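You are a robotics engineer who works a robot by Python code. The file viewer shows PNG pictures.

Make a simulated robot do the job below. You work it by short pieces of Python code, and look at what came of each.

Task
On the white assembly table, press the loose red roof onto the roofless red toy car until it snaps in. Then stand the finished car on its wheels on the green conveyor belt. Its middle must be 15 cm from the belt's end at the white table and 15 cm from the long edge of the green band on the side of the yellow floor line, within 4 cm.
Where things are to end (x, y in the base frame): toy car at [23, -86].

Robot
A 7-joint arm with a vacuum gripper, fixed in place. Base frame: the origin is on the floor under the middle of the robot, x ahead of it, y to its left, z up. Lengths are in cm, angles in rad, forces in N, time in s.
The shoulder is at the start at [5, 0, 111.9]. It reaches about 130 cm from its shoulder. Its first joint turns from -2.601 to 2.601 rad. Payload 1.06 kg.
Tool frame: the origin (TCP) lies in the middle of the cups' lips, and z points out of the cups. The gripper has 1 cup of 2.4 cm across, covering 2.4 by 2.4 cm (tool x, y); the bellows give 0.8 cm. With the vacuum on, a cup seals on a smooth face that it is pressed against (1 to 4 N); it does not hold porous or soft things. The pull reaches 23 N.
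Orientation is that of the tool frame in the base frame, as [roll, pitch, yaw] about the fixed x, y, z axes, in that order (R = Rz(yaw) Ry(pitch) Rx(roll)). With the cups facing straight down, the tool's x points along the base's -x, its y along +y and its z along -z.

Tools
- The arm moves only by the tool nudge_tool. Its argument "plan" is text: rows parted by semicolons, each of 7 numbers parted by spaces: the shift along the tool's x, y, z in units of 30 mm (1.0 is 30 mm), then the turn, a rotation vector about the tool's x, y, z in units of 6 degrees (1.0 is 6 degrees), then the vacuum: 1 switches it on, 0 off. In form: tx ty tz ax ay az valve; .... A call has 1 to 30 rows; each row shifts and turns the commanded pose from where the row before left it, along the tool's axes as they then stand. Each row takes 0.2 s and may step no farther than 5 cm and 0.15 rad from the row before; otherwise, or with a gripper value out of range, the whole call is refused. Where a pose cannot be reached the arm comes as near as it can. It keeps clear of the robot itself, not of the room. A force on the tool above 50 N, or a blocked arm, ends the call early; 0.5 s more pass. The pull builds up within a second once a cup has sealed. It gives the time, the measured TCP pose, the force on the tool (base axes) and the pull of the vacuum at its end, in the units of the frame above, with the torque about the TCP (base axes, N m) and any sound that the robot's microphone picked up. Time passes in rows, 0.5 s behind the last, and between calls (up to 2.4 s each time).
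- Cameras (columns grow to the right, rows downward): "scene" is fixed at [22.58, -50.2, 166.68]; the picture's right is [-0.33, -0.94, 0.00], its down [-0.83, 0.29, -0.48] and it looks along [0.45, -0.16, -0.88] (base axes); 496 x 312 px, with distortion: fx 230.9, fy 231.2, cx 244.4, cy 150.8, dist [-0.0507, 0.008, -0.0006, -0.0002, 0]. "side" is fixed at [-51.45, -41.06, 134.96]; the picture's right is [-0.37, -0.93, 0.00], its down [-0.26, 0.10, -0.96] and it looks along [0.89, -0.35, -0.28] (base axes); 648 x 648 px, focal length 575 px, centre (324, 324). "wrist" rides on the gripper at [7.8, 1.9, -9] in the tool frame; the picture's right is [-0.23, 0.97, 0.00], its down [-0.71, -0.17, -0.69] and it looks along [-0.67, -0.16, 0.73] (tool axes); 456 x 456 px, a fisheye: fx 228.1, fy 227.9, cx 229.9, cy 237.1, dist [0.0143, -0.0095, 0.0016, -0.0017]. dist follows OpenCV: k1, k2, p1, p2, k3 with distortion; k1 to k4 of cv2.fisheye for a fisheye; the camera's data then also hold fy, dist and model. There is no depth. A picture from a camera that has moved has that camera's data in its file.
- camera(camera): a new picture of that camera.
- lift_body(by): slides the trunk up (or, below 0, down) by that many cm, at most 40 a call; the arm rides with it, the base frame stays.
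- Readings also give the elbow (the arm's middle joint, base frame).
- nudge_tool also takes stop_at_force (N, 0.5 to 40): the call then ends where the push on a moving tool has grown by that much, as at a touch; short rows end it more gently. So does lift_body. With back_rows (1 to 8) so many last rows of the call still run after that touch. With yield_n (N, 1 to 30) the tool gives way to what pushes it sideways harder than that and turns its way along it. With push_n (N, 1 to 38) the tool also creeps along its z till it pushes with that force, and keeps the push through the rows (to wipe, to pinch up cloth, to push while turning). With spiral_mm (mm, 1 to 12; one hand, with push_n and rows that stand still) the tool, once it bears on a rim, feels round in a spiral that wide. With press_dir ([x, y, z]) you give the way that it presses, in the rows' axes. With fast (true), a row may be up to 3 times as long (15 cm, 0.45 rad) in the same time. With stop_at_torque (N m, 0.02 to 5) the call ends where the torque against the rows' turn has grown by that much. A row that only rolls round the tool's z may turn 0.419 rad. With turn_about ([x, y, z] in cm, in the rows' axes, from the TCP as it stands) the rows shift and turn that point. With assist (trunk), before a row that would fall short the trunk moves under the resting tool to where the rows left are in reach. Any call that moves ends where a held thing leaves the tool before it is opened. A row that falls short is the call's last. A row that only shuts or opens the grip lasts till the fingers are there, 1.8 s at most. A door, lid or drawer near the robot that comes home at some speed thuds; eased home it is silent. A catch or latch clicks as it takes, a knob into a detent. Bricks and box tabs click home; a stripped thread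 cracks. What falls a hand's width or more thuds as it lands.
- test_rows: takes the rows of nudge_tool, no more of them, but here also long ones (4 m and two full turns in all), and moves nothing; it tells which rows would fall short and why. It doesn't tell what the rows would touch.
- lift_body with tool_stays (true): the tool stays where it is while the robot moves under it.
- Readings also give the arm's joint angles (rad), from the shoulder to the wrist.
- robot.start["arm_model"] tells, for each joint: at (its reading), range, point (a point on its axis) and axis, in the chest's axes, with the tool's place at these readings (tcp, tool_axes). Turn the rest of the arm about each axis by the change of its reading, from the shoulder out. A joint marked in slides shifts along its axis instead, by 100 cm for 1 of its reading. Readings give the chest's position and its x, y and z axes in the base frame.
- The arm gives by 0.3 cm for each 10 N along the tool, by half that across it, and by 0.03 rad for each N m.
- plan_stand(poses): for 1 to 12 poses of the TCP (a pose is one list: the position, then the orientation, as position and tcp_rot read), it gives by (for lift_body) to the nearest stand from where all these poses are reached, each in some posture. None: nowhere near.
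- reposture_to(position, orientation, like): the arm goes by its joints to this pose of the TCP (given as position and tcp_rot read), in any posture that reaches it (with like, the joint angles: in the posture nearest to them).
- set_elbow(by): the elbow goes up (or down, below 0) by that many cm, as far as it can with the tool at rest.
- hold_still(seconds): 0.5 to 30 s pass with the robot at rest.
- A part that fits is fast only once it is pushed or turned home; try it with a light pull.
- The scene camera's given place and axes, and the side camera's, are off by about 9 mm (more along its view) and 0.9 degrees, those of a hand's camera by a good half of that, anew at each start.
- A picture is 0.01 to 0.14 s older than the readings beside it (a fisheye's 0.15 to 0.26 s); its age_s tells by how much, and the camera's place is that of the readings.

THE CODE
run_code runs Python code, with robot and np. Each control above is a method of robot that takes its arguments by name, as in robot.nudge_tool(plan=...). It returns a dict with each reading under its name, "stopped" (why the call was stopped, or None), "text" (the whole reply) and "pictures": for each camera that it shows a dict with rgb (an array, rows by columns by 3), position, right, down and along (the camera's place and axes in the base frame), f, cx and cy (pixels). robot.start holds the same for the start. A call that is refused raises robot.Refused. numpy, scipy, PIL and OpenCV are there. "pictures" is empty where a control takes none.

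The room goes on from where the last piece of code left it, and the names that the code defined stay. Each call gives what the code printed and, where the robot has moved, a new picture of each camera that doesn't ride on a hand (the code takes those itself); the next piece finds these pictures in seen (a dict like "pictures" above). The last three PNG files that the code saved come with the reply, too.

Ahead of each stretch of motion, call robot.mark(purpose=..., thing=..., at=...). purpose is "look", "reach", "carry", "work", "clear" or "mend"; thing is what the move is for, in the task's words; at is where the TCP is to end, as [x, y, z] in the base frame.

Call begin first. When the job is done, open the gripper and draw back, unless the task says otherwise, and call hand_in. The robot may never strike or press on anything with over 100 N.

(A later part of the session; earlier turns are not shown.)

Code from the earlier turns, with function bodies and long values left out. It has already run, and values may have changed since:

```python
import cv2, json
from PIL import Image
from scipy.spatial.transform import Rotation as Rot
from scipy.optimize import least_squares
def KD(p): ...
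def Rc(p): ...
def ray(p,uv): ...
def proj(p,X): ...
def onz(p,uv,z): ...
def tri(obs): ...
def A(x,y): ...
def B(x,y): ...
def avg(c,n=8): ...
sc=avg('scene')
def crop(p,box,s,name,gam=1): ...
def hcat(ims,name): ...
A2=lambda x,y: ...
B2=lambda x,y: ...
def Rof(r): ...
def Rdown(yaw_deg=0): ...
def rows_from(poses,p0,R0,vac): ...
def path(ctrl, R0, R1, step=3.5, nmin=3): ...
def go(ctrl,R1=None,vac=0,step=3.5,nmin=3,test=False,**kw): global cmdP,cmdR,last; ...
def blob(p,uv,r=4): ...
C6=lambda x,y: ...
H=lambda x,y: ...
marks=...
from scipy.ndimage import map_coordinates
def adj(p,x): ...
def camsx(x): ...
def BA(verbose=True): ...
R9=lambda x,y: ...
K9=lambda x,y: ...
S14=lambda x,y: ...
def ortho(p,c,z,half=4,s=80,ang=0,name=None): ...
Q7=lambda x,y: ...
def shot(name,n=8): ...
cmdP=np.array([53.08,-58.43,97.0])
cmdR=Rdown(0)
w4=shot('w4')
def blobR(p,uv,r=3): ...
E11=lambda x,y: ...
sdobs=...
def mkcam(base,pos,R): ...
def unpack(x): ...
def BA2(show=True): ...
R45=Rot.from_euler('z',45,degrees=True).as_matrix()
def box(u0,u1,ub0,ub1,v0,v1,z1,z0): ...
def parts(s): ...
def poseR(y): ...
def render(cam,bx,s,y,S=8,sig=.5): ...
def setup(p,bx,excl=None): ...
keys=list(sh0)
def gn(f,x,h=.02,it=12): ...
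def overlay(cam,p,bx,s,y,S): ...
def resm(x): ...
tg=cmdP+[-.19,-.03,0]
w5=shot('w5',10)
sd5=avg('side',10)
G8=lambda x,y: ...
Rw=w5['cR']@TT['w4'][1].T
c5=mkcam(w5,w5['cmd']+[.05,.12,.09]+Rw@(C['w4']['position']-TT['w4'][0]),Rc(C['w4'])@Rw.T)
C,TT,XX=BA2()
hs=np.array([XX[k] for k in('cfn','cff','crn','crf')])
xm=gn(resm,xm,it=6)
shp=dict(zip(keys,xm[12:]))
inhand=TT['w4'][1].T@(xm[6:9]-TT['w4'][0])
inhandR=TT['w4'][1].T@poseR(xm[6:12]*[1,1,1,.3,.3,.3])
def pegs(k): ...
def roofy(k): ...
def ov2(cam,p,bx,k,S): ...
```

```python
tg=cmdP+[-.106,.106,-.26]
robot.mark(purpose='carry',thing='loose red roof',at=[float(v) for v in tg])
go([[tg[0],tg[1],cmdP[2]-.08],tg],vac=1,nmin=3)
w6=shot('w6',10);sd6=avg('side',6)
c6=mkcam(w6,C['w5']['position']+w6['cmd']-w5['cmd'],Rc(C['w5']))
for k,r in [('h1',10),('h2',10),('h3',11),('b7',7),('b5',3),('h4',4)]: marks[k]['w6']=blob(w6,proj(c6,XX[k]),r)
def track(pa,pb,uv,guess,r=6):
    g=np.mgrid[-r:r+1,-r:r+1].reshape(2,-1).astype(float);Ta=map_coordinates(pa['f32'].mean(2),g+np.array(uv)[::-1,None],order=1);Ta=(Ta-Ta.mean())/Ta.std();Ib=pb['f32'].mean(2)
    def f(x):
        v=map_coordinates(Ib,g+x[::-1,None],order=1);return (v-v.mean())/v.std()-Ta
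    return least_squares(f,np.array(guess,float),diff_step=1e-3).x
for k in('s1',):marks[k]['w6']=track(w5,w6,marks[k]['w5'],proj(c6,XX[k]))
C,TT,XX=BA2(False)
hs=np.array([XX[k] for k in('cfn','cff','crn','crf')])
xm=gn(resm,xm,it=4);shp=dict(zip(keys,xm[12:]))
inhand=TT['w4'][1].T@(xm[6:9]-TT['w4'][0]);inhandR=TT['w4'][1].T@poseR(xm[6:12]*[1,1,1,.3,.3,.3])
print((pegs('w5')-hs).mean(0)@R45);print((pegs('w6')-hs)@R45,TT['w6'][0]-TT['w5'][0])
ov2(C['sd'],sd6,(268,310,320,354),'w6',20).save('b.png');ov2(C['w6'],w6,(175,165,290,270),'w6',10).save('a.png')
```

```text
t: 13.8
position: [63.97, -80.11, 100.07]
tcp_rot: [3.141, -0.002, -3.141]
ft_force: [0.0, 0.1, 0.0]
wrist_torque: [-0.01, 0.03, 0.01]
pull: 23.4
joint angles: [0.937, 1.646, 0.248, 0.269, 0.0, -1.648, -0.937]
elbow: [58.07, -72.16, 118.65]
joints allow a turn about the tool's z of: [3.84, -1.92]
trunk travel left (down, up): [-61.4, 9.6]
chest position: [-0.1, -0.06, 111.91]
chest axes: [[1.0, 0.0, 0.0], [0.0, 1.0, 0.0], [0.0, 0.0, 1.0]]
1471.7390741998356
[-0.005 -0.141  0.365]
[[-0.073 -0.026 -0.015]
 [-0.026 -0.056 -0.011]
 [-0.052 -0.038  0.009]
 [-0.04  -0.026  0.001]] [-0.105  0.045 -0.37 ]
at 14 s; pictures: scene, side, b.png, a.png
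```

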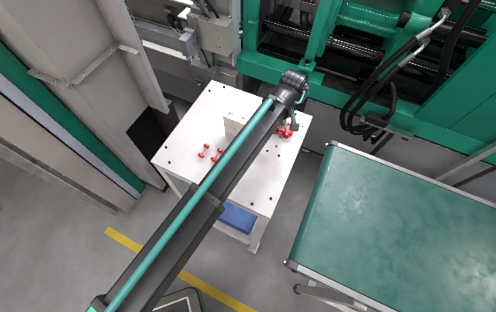

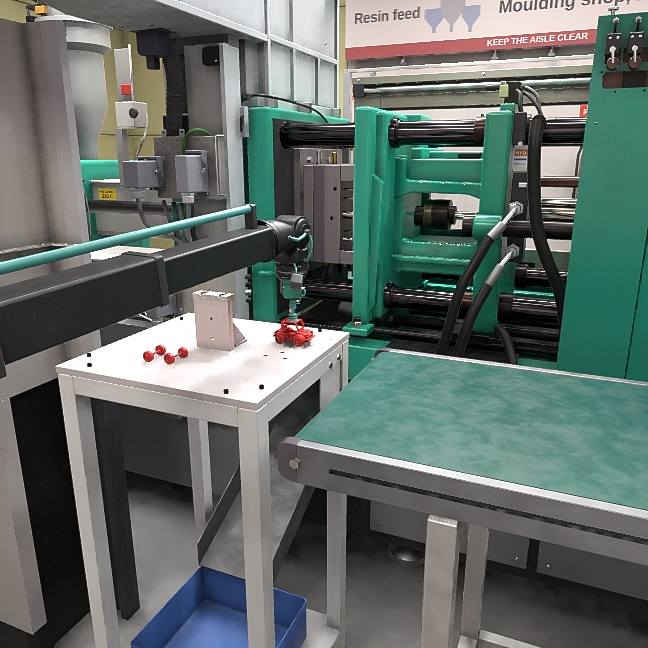

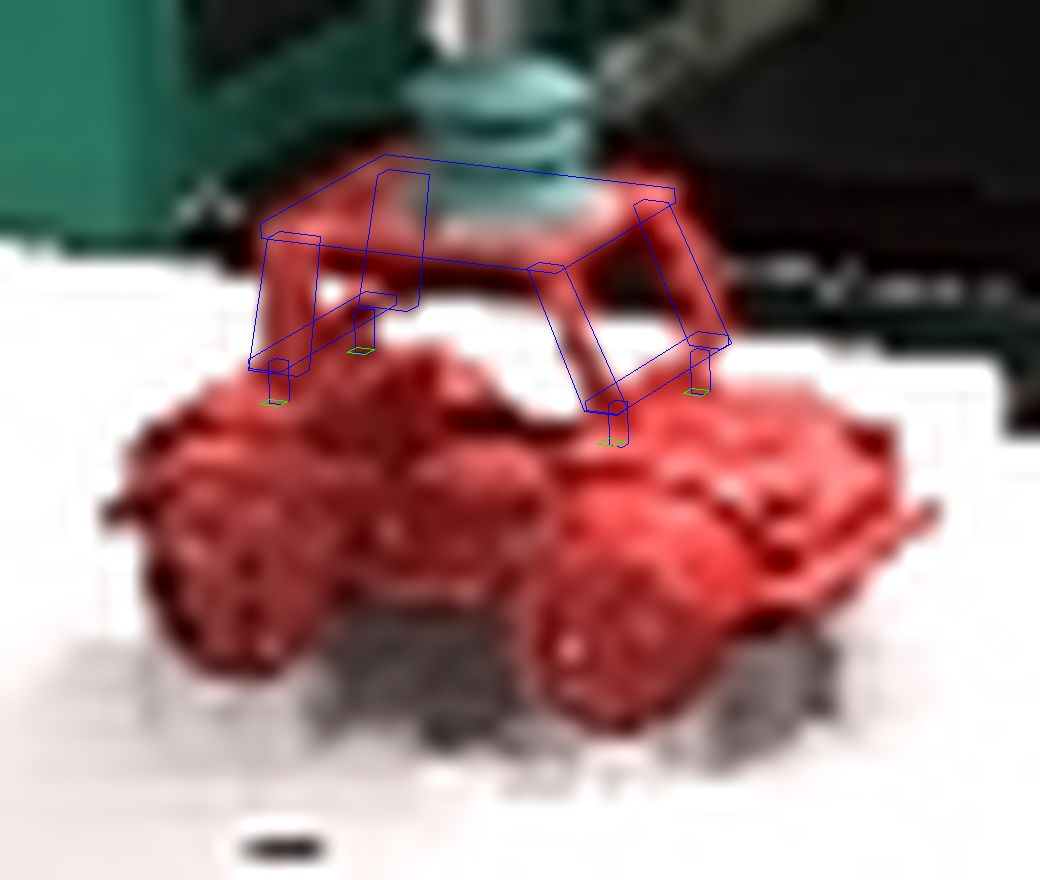

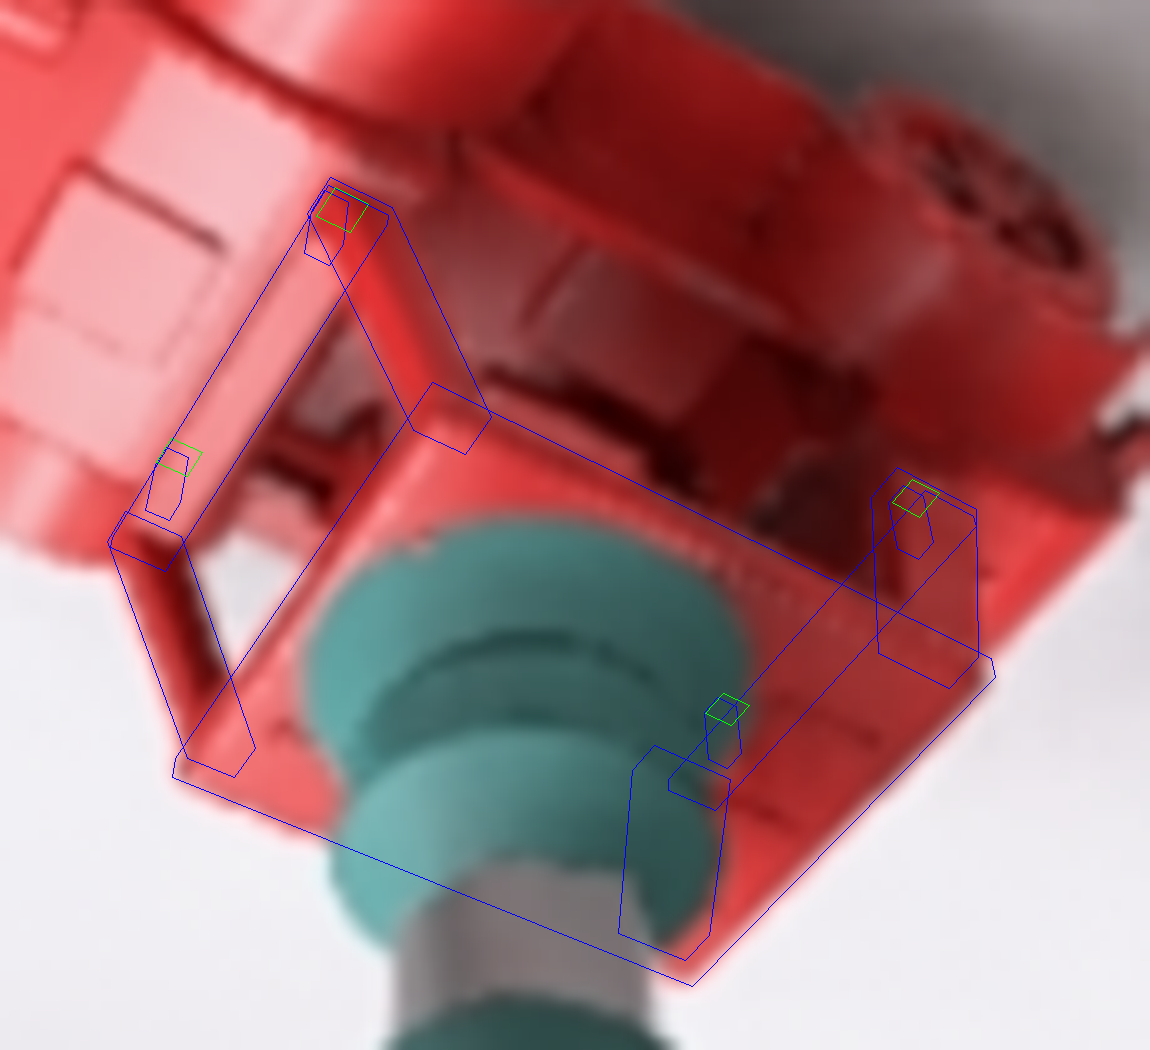

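```python
robot.mark(purpose='work',thing='press the red roof onto the toy car',at=[63.95,-80.05,99.55])
ps=[(cmdP+[0,.055,-.02],cmdR)]+[(cmdP+[0,.055,-.1*i],cmdR) for i in range(1,9)]
last=robot.nudge_tool(plan=rows_from(ps,cmdP,cmdR,1),stop_at_force=10);print(last['text'])
cmdP=ps[-1][0].copy()
w7=avg('wrist',6);sd7=avg('side',6)
crop(w7,(175,165,290,270),10,'a.png');crop(sd7,(268,310,320,354),20,'b.png')
def locate(p,guess):
    c0=mkcam(p,C['w6']['position']+np.array(guess)-TT['w6'][0],Rc(C['w6']))
    ks=[('h1',10),('h2',10),('h3',11),('b7',7),('h4',4)]
    ob=np.array([blob(p,proj(c0,XX[k]),r) for k,r in ks]);X=np.array([XX[k] for k,r in ks]);arm=C['w6']['position']-TT['w6'][0]
    def cam(x):
        R=Rot.from_rotvec(x[3:]).as_matrix();return mkcam(p,x[:3]+R@arm,Rc(C['w6'])@R.T)
    s=least_squares(lambda x:np.r_[(proj(cam(x),X)-ob).ravel()/.15,x[3:]/.005],np.r_[guess,0,0,0])
    print('tcp',s.x[:3],'vs w6',(s.x[:3]-TT['w6'][0])@R45,s.x[3:]*57.3,s.cost);return cam(s.x)
c7=locate(w7,last['position'])
```

```text
t: 15.9
position: [63.93, -80.01, 99.69]
tcp_rot: [-3.139, 0.0, 3.137]
ft_force: [0.6, -0.9, 7.8]
wrist_torque: [0.01, -0.01, 0.08]
pull: 23.0
joint angles: [0.935, 1.641, 0.248, 0.269, 0.0, -1.639, -0.93]
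elbow: [57.97, -72.0, 118.03]
joints allow a turn about the tool's z of: [3.84, -1.92]
trunk travel left (down, up): [-61.4, 9.6]
chest position: [0.01, 0.09, 111.87]
chest axes: [[1.0, 0.0, 0.0005], [0.0, 1.0, -0.0005], [-0.0005, 0.0005, 1.0]]
heard: snap
tcp [ 63.986 -79.986  99.608] vs w6 [ 0.083  0.068 -0.432] [-0.155 -0.061 -0.338] 1.5842358372906724
at 16 s; pictures: scene, side, a.png, b.png
```

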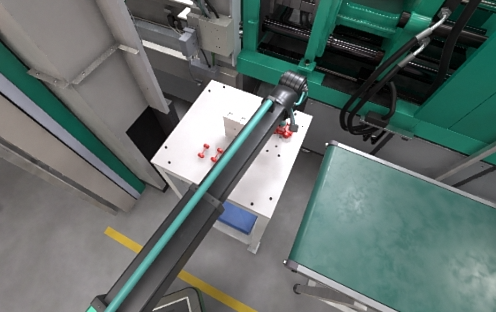

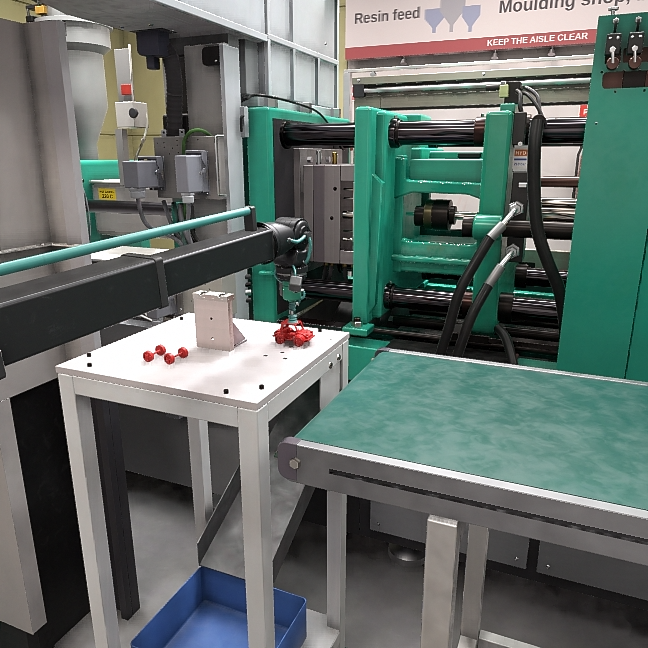

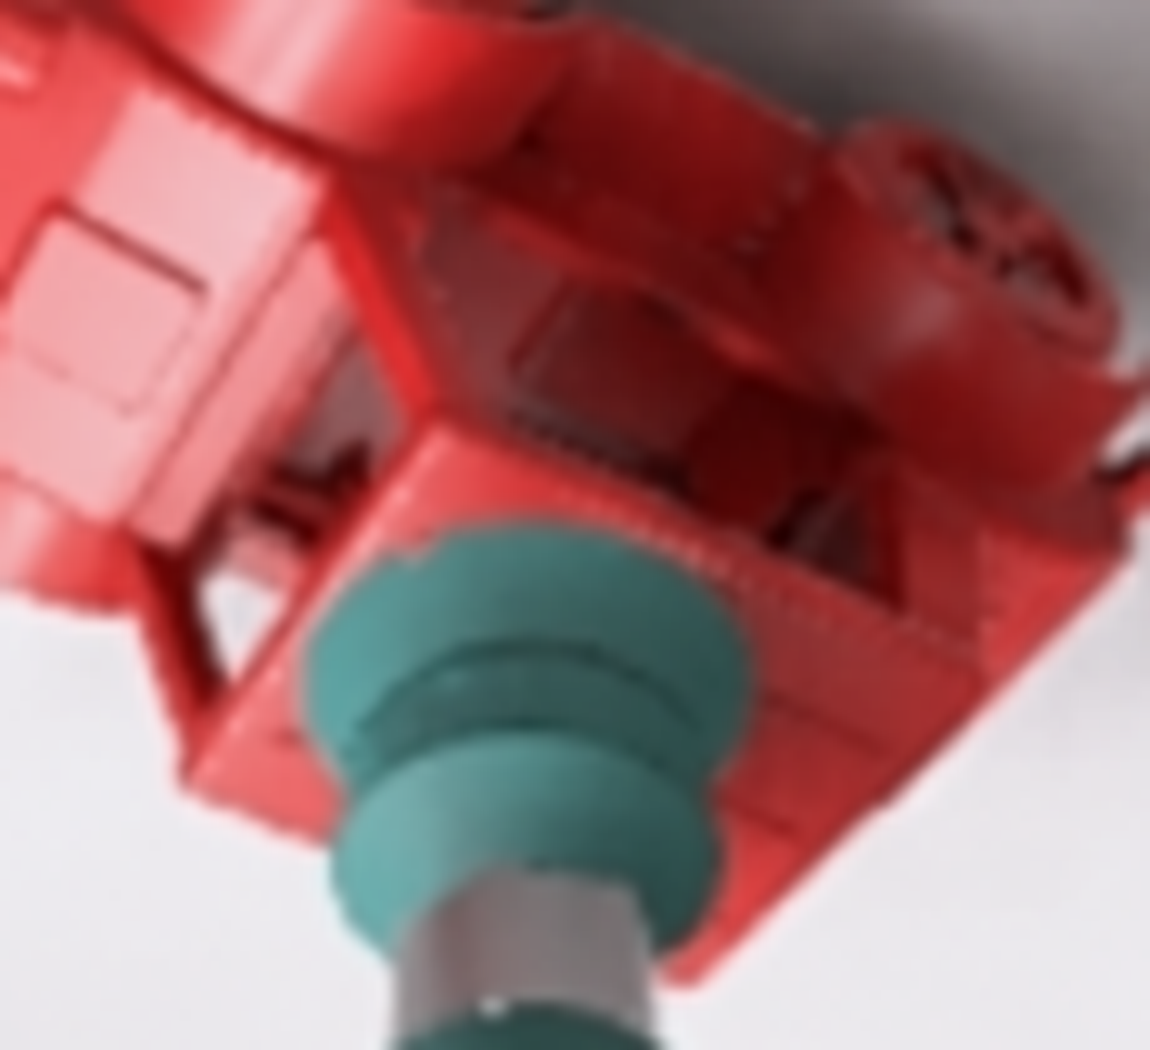

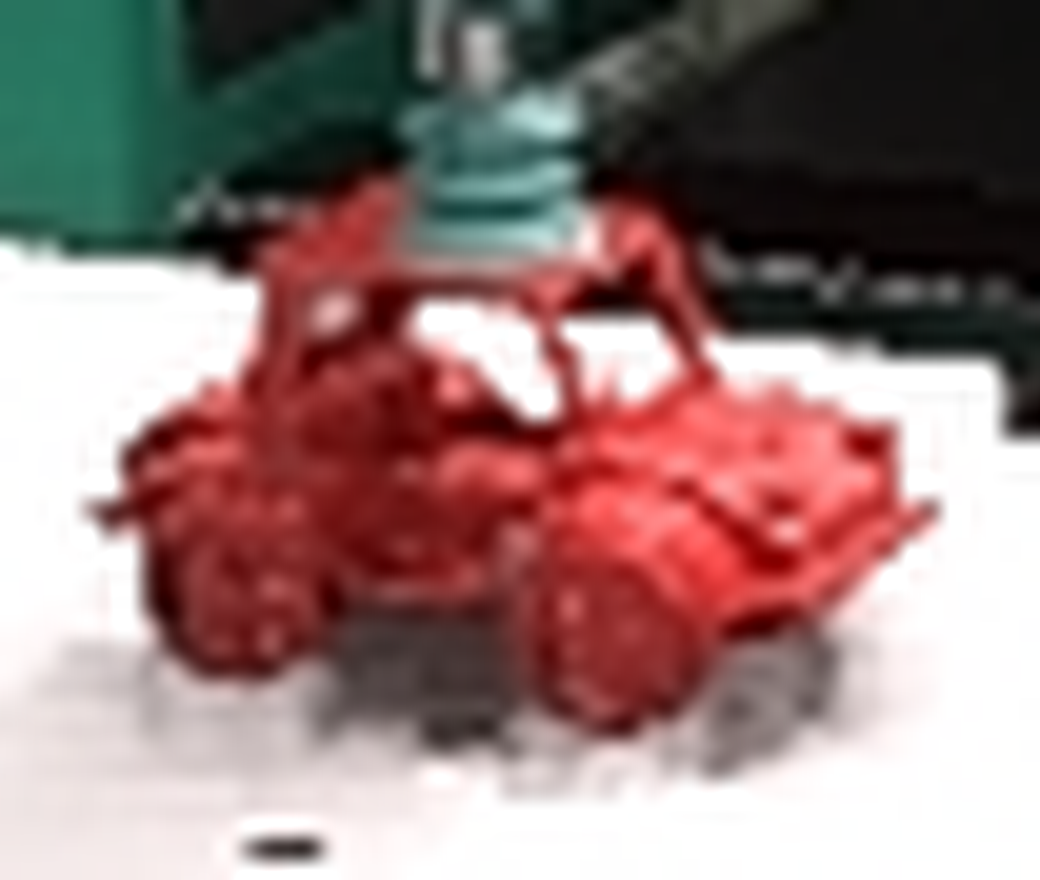

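```python
robot.mark(purpose='work',thing='press the roof home and check it with a light pull',at=[63.9,-80.07,101.5])
ps=[(cmdP+[0,0,dz],cmdR) for dz in(-.1,-.17,-.17,.05,.4,.9,1.5,2.0,2.25)]
last=robot.nudge_tool(plan=rows_from(ps,cmdP,cmdR,1));print(last['text'])
cmdP=ps[-1][0].copy()
w8=avg('wrist',6);sd8=avg('side',6)
hcat([crop(w7,(150,140,310,280),4,None),crop(w8,(150,140,310,280),4,None)],'a.png');crop(sd8,(262,300,326,356),16,'b.png')
# belt from calibrated cameras
b0=tri([(C['sc'],A2(192,722)),(C['sd'],B2(124,359))])[0];b1=tri([(C['sc'],A2(392,115)),(C['sd'],B2(392,86))])[0];print(b0,b1)
zb=(b0[2]+b1[2])/2
e0,e1=onz(C['sc'],A2(192,720),zb),onz(C['sc'],A2(690,953),zb);al=(e1-e0)/np.linalg.norm(e1-e0);ac=np.array([-al[1],al[0],0])
end=onz(C['sc'],np.array([A2(143,690),A2(240,410),A2(335,135)]),zb-2.7)
print(al,ac,(end-e0)@al,'target rel',(np.array([23,-86,zb])-e0)@np.c_[al,ac])
```

```text
t: 18.1
position: [64.06, -80.1, 101.6]
tcp_rot: [-3.141, -0.003, 3.132]
ft_force: [0.7, 0.2, -0.2]
wrist_torque: [0.01, 0.04, 0.0]
pull: 23.1
joint angles: [0.935, 1.662, 0.248, 0.271, -0.002, -1.662, -0.927]
elbow: [58.2, -72.22, 120.19]
joints allow a turn about the tool's z of: [3.84, -1.92]
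trunk travel left (down, up): [-61.4, 9.6]
chest position: [0.11, 0.03, 111.93]
chest axes: [[1.0, 0.0, 0.0001], [0.0, 1.0, 0.0], [-0.0001, 0.0, 1.0]]
[ 20.642 -66.578  94.914] [ 52.408 -98.266  94.908]
[-0.698 -0.716  0.   ] [ 0.716 -0.698  0.   ] [-2.732 -2.719 -2.541] target rel [12.269 15.122]
at 18 s; pictures: scene, side, a.png, b.png
```

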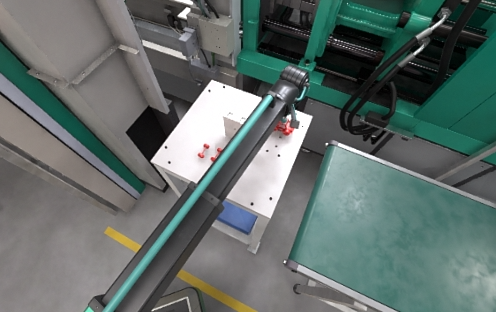

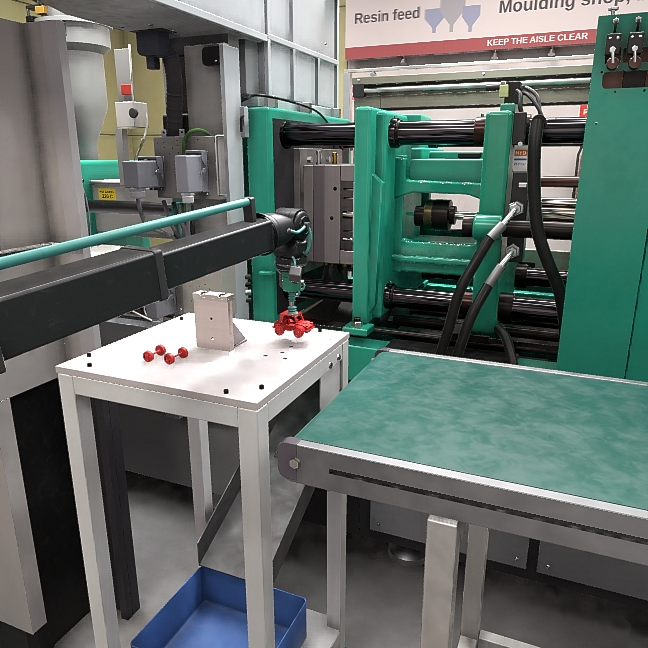

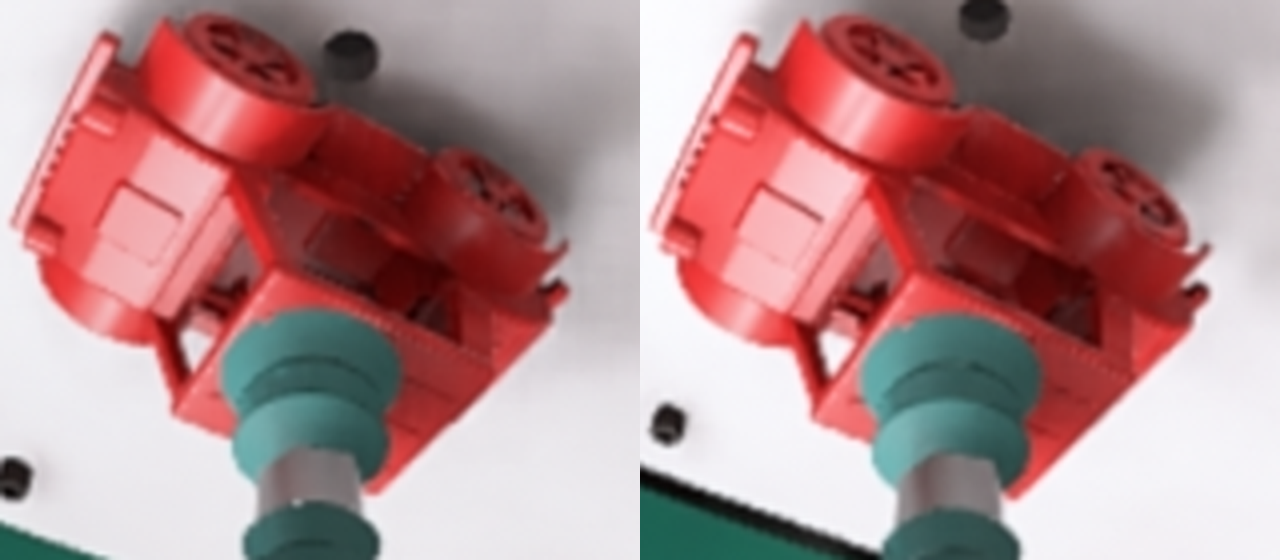

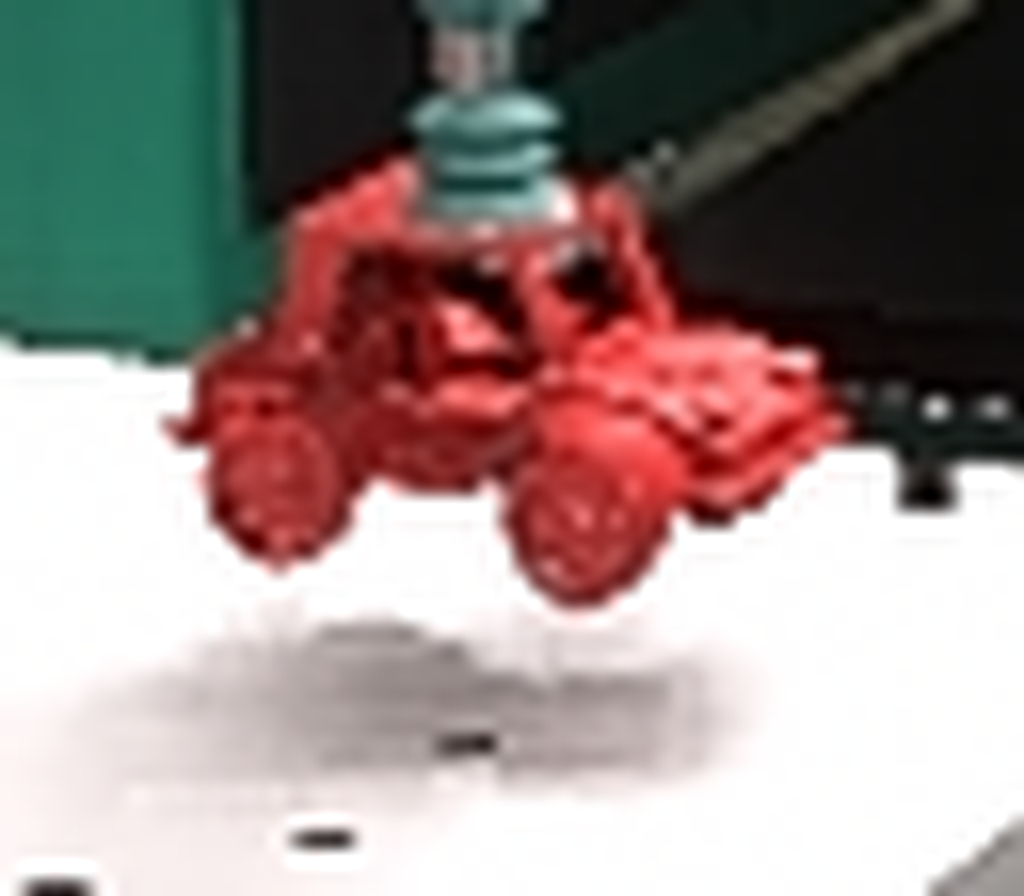

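```python
ctrl=[[60,-80.6,106],[23.05,-85.7,108],[23.05,-85.7,100.6]]
go(ctrl,vac=1,test=True)
robot.mark(purpose='carry',thing='finished toy car',at=[23.1,-85.65,99.55])
go(ctrl,vac=1,step=3.8)
if not last['stopped'] and last['pull']>15:
    ps=[(cmdP+[0,0,-dz],cmdR) for dz in(.3,.55,.75,.9,1.0,1.1,1.2)]
    last=robot.nudge_tool(plan=rows_from(ps,cmdP,cmdR,1),stop_at_force=3);print(last['text'])
    cmdP=ps[-1][0].copy()
    if last['stopped']:cmdP[2]=last['position'][2]
w9=avg('wrist',4);sd9=avg('side',4)
u,v=proj(C['sd'],[23,-86,97.5]).astype(int)
crop(w9,(0,0,456,456),2,'a.png');crop(sd9,(u-45,v-40,u+45,v+35),11,'b.png')
```

```text
19 every row is in reach
t: 22.2
position: [23.0, -85.72, 100.64]
tcp_rot: [-3.141, -0.003, 3.132]
ft_force: [0.4, 0.9, 0.1]
wrist_torque: [0.0, 0.0, 0.01]
pull: 23.1
joint angles: [1.363, 1.663, 0.19, 0.209, -0.002, -1.662, -1.354]
elbow: [20.86, -75.96, 119.02]
joints allow a turn about the tool's z of: [4.363, -1.571]
trunk travel left (down, up): [-61.4, 9.6]
chest position: [0.11, 0.03, 111.93]
chest axes: [[1.0, 0.0, 0.0], [0.0, 1.0, 0.0], [0.0, 0.0, 1.0]]
t: 23.9
position: [23.15, -85.66, 99.54]
tcp_rot: [-3.141, -0.001, 3.132]
ft_force: [0.1, 0.1, 0.5]
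wrist_torque: [-0.03, 0.0, 0.0]
pull: 23.4
joint angles: [1.363, 1.649, 0.19, 0.208, 0.0, -1.649, -1.354]
elbow: [21.11, -75.83, 118.2]
joints allow a turn about the tool's z of: [4.363, -1.571]
trunk travel left (down, up): [-61.4, 9.6]
chest position: [0.11, 0.04, 111.93]
chest axes: [[1.0, 0.0, 0.0001], [0.0, 1.0, -0.0001], [-0.0001, 0.0001, 1.0]]
at 24 s; pictures: scene, side, a.png, b.png
```

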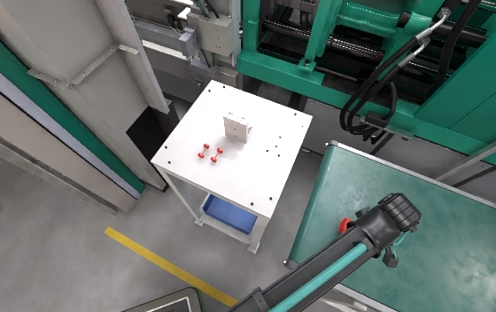

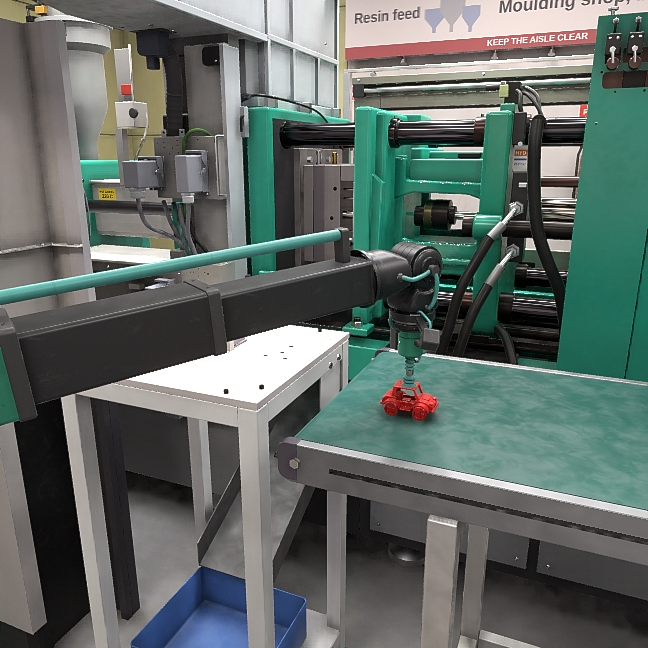

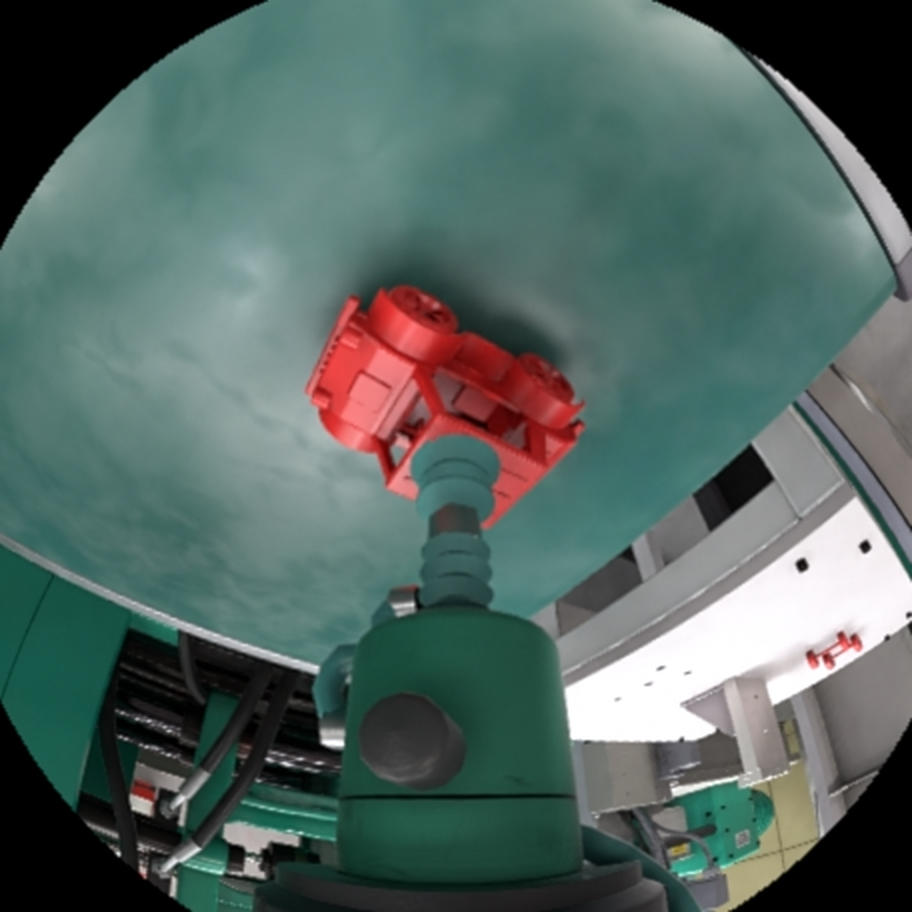

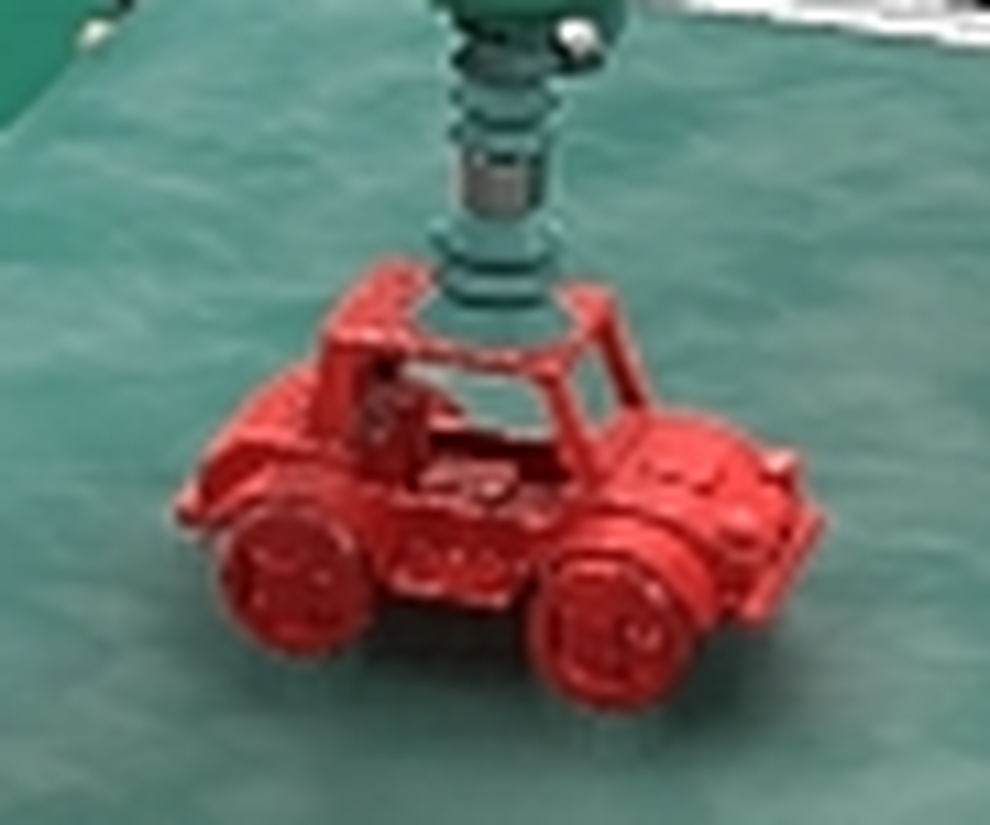

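```python
r=robot.hold_still(seconds=0.6);print(r['text'])
```

```text
t: 24.5
position: [23.15, -85.67, 99.54]
tcp_rot: [-3.141, -0.001, 3.132]
ft_force: [0.1, 0.8, 1.1]
mean force: [-0.46, 0.23, 0.74]
wrist_torque: [-0.02, 0.01, 0.03]
pull: 23.2
joint angles: [1.363, 1.649, 0.19, 0.208, 0.0, -1.649, -1.354]
elbow: [21.11, -75.83, 118.2]
trunk travel left (down, up): [-61.4, 9.6]
chest position: [0.11, 0.03, 111.93]
chest axes: [[1.0, 0.0, 0.0001], [0.0, 1.0, 0.0], [-0.0001, 0.0, 1.0]]
at 25 s; pictures: scene, side
```

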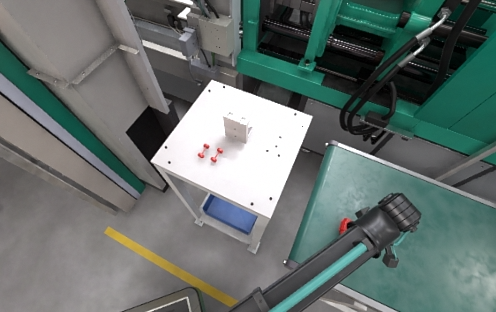

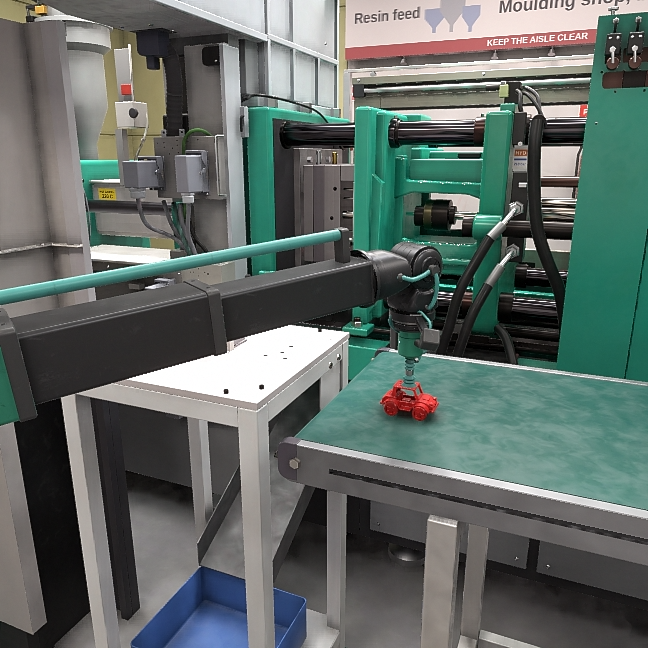

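```python
robot.mark(purpose='clear',thing='finished toy car',at=[23.1,-85.7,115])
last=robot.nudge_tool(plan='0 0 0 0 0 0 0; 0 0 0 0 0 0 0');print(last['pull'],last['stopped'])
if last['pull']<1.5:
    go([[cmdP[0],cmdP[1],115]],vac=0,step=2.6)
wa=avg('wrist',4);sda=avg('side',4);sca=avg('scene',4)
crop(wa,(0,0,456,456),2,'a.png');hcat([crop(sd9,(u-45,v-40,u+45,v+35),7,None),crop(sda,(u-45,v-40,u+45,v+35),7,None)],'b.png')
hcat([crop(sc,(180,95,310,195),5,None),crop(sca,(180,95,310,195),5,None)],'c.png')
Rw=Rof(last)@TT['w6'][1].T;ca=mkcam(wa,np.array(last['position'])+Rw@(C['w6']['position']-TT['w6'][0]),Rc(C['w6'])@Rw.T)
def cen(p,c,r):
    a=p['f32'];m=(a[...,0]-a[...,1])>50;yy,xx=np.nonzero(m);k=np.hypot(xx-c[0],yy-c[1])<r;return np.array([xx[k].mean(),yy[k].mean()])
X,e=tri([(ca,cen(wa,proj(ca,[23,-86,97]),70)),(C['sd'],cen(sda,(u,v),45))]);print(X,e,(X-e0)@al+2.7,(X-e0)@ac)
```

```text
0.1 None
t: 28.0
position: [23.1, -85.69, 115.21]
tcp_rot: [-3.141, -0.001, 3.132]
ft_force: [0.3, 0.4, -0.4]
wrist_torque: [-0.01, 0.01, -0.01]
pull: 0.0
joint angles: [1.361, 1.824, 0.202, 0.222, 0.0, -1.824, -1.354]
elbow: [21.08, -76.34, 132.14]
joints allow a turn about the tool's z of: [4.363, -1.571]
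trunk travel left (down, up): [-61.4, 9.6]
chest position: [0.11, 0.02, 111.93]
chest axes: [[1.0, 0.0, 0.0001], [0.0, 1.0, 0.0001], [-0.0001, -0.0001, 1.0]]
[ 22.877 -85.925  96.978] [array([1.1, 0.4]), array([0.9, 0.1])] 15.000304680510592 14.981279613498645
at 28 s; pictures: scene, side, a.png, b.png, c.png
```

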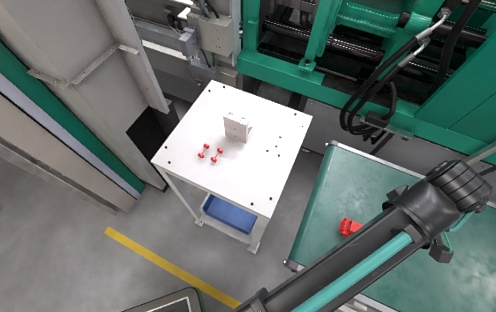

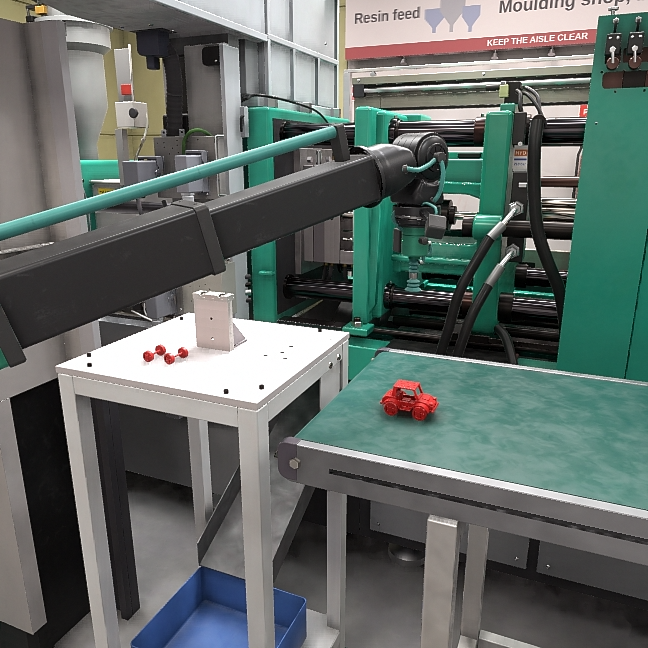

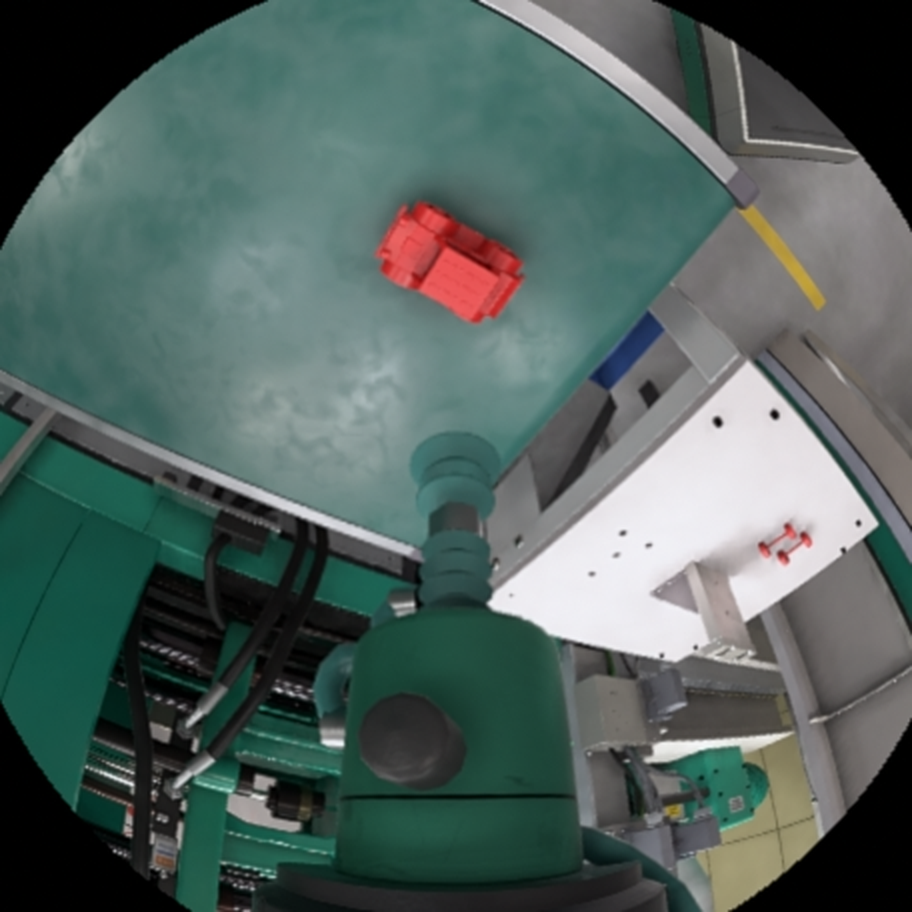

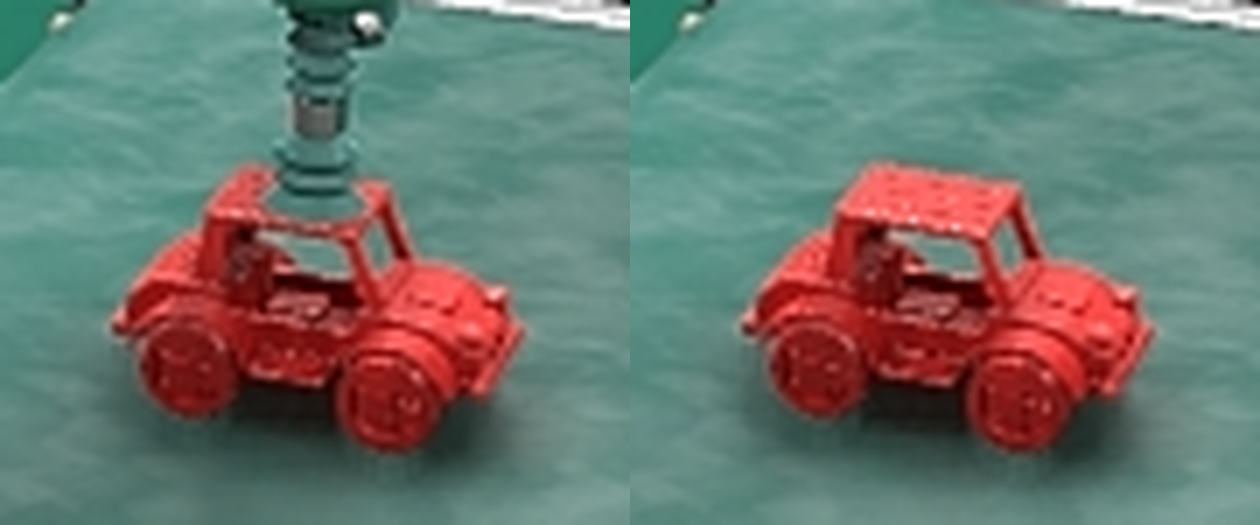

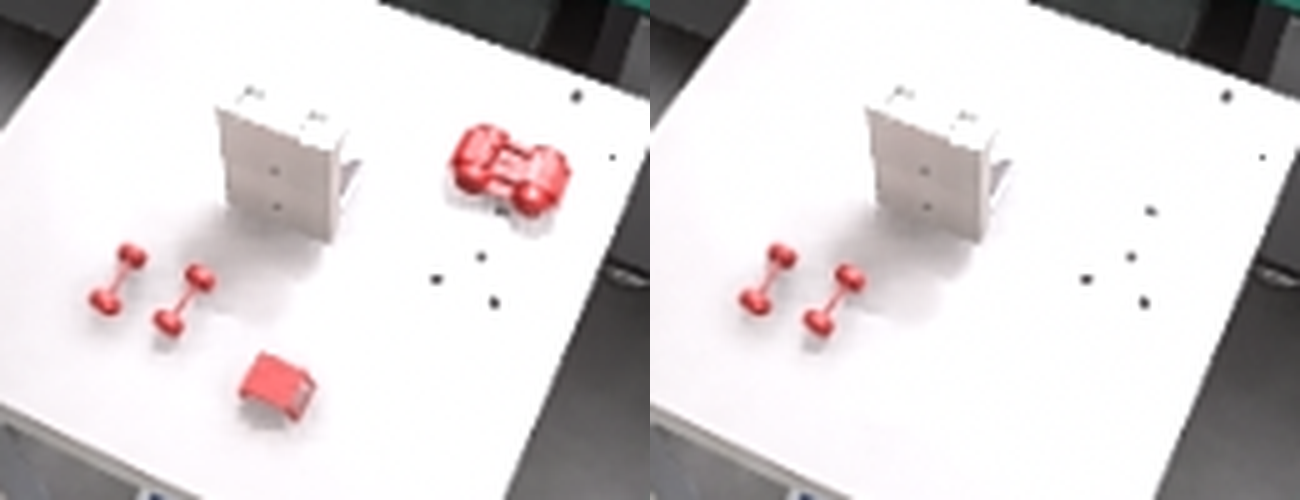

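Request:
hand_in()

```text
Handed in.
```

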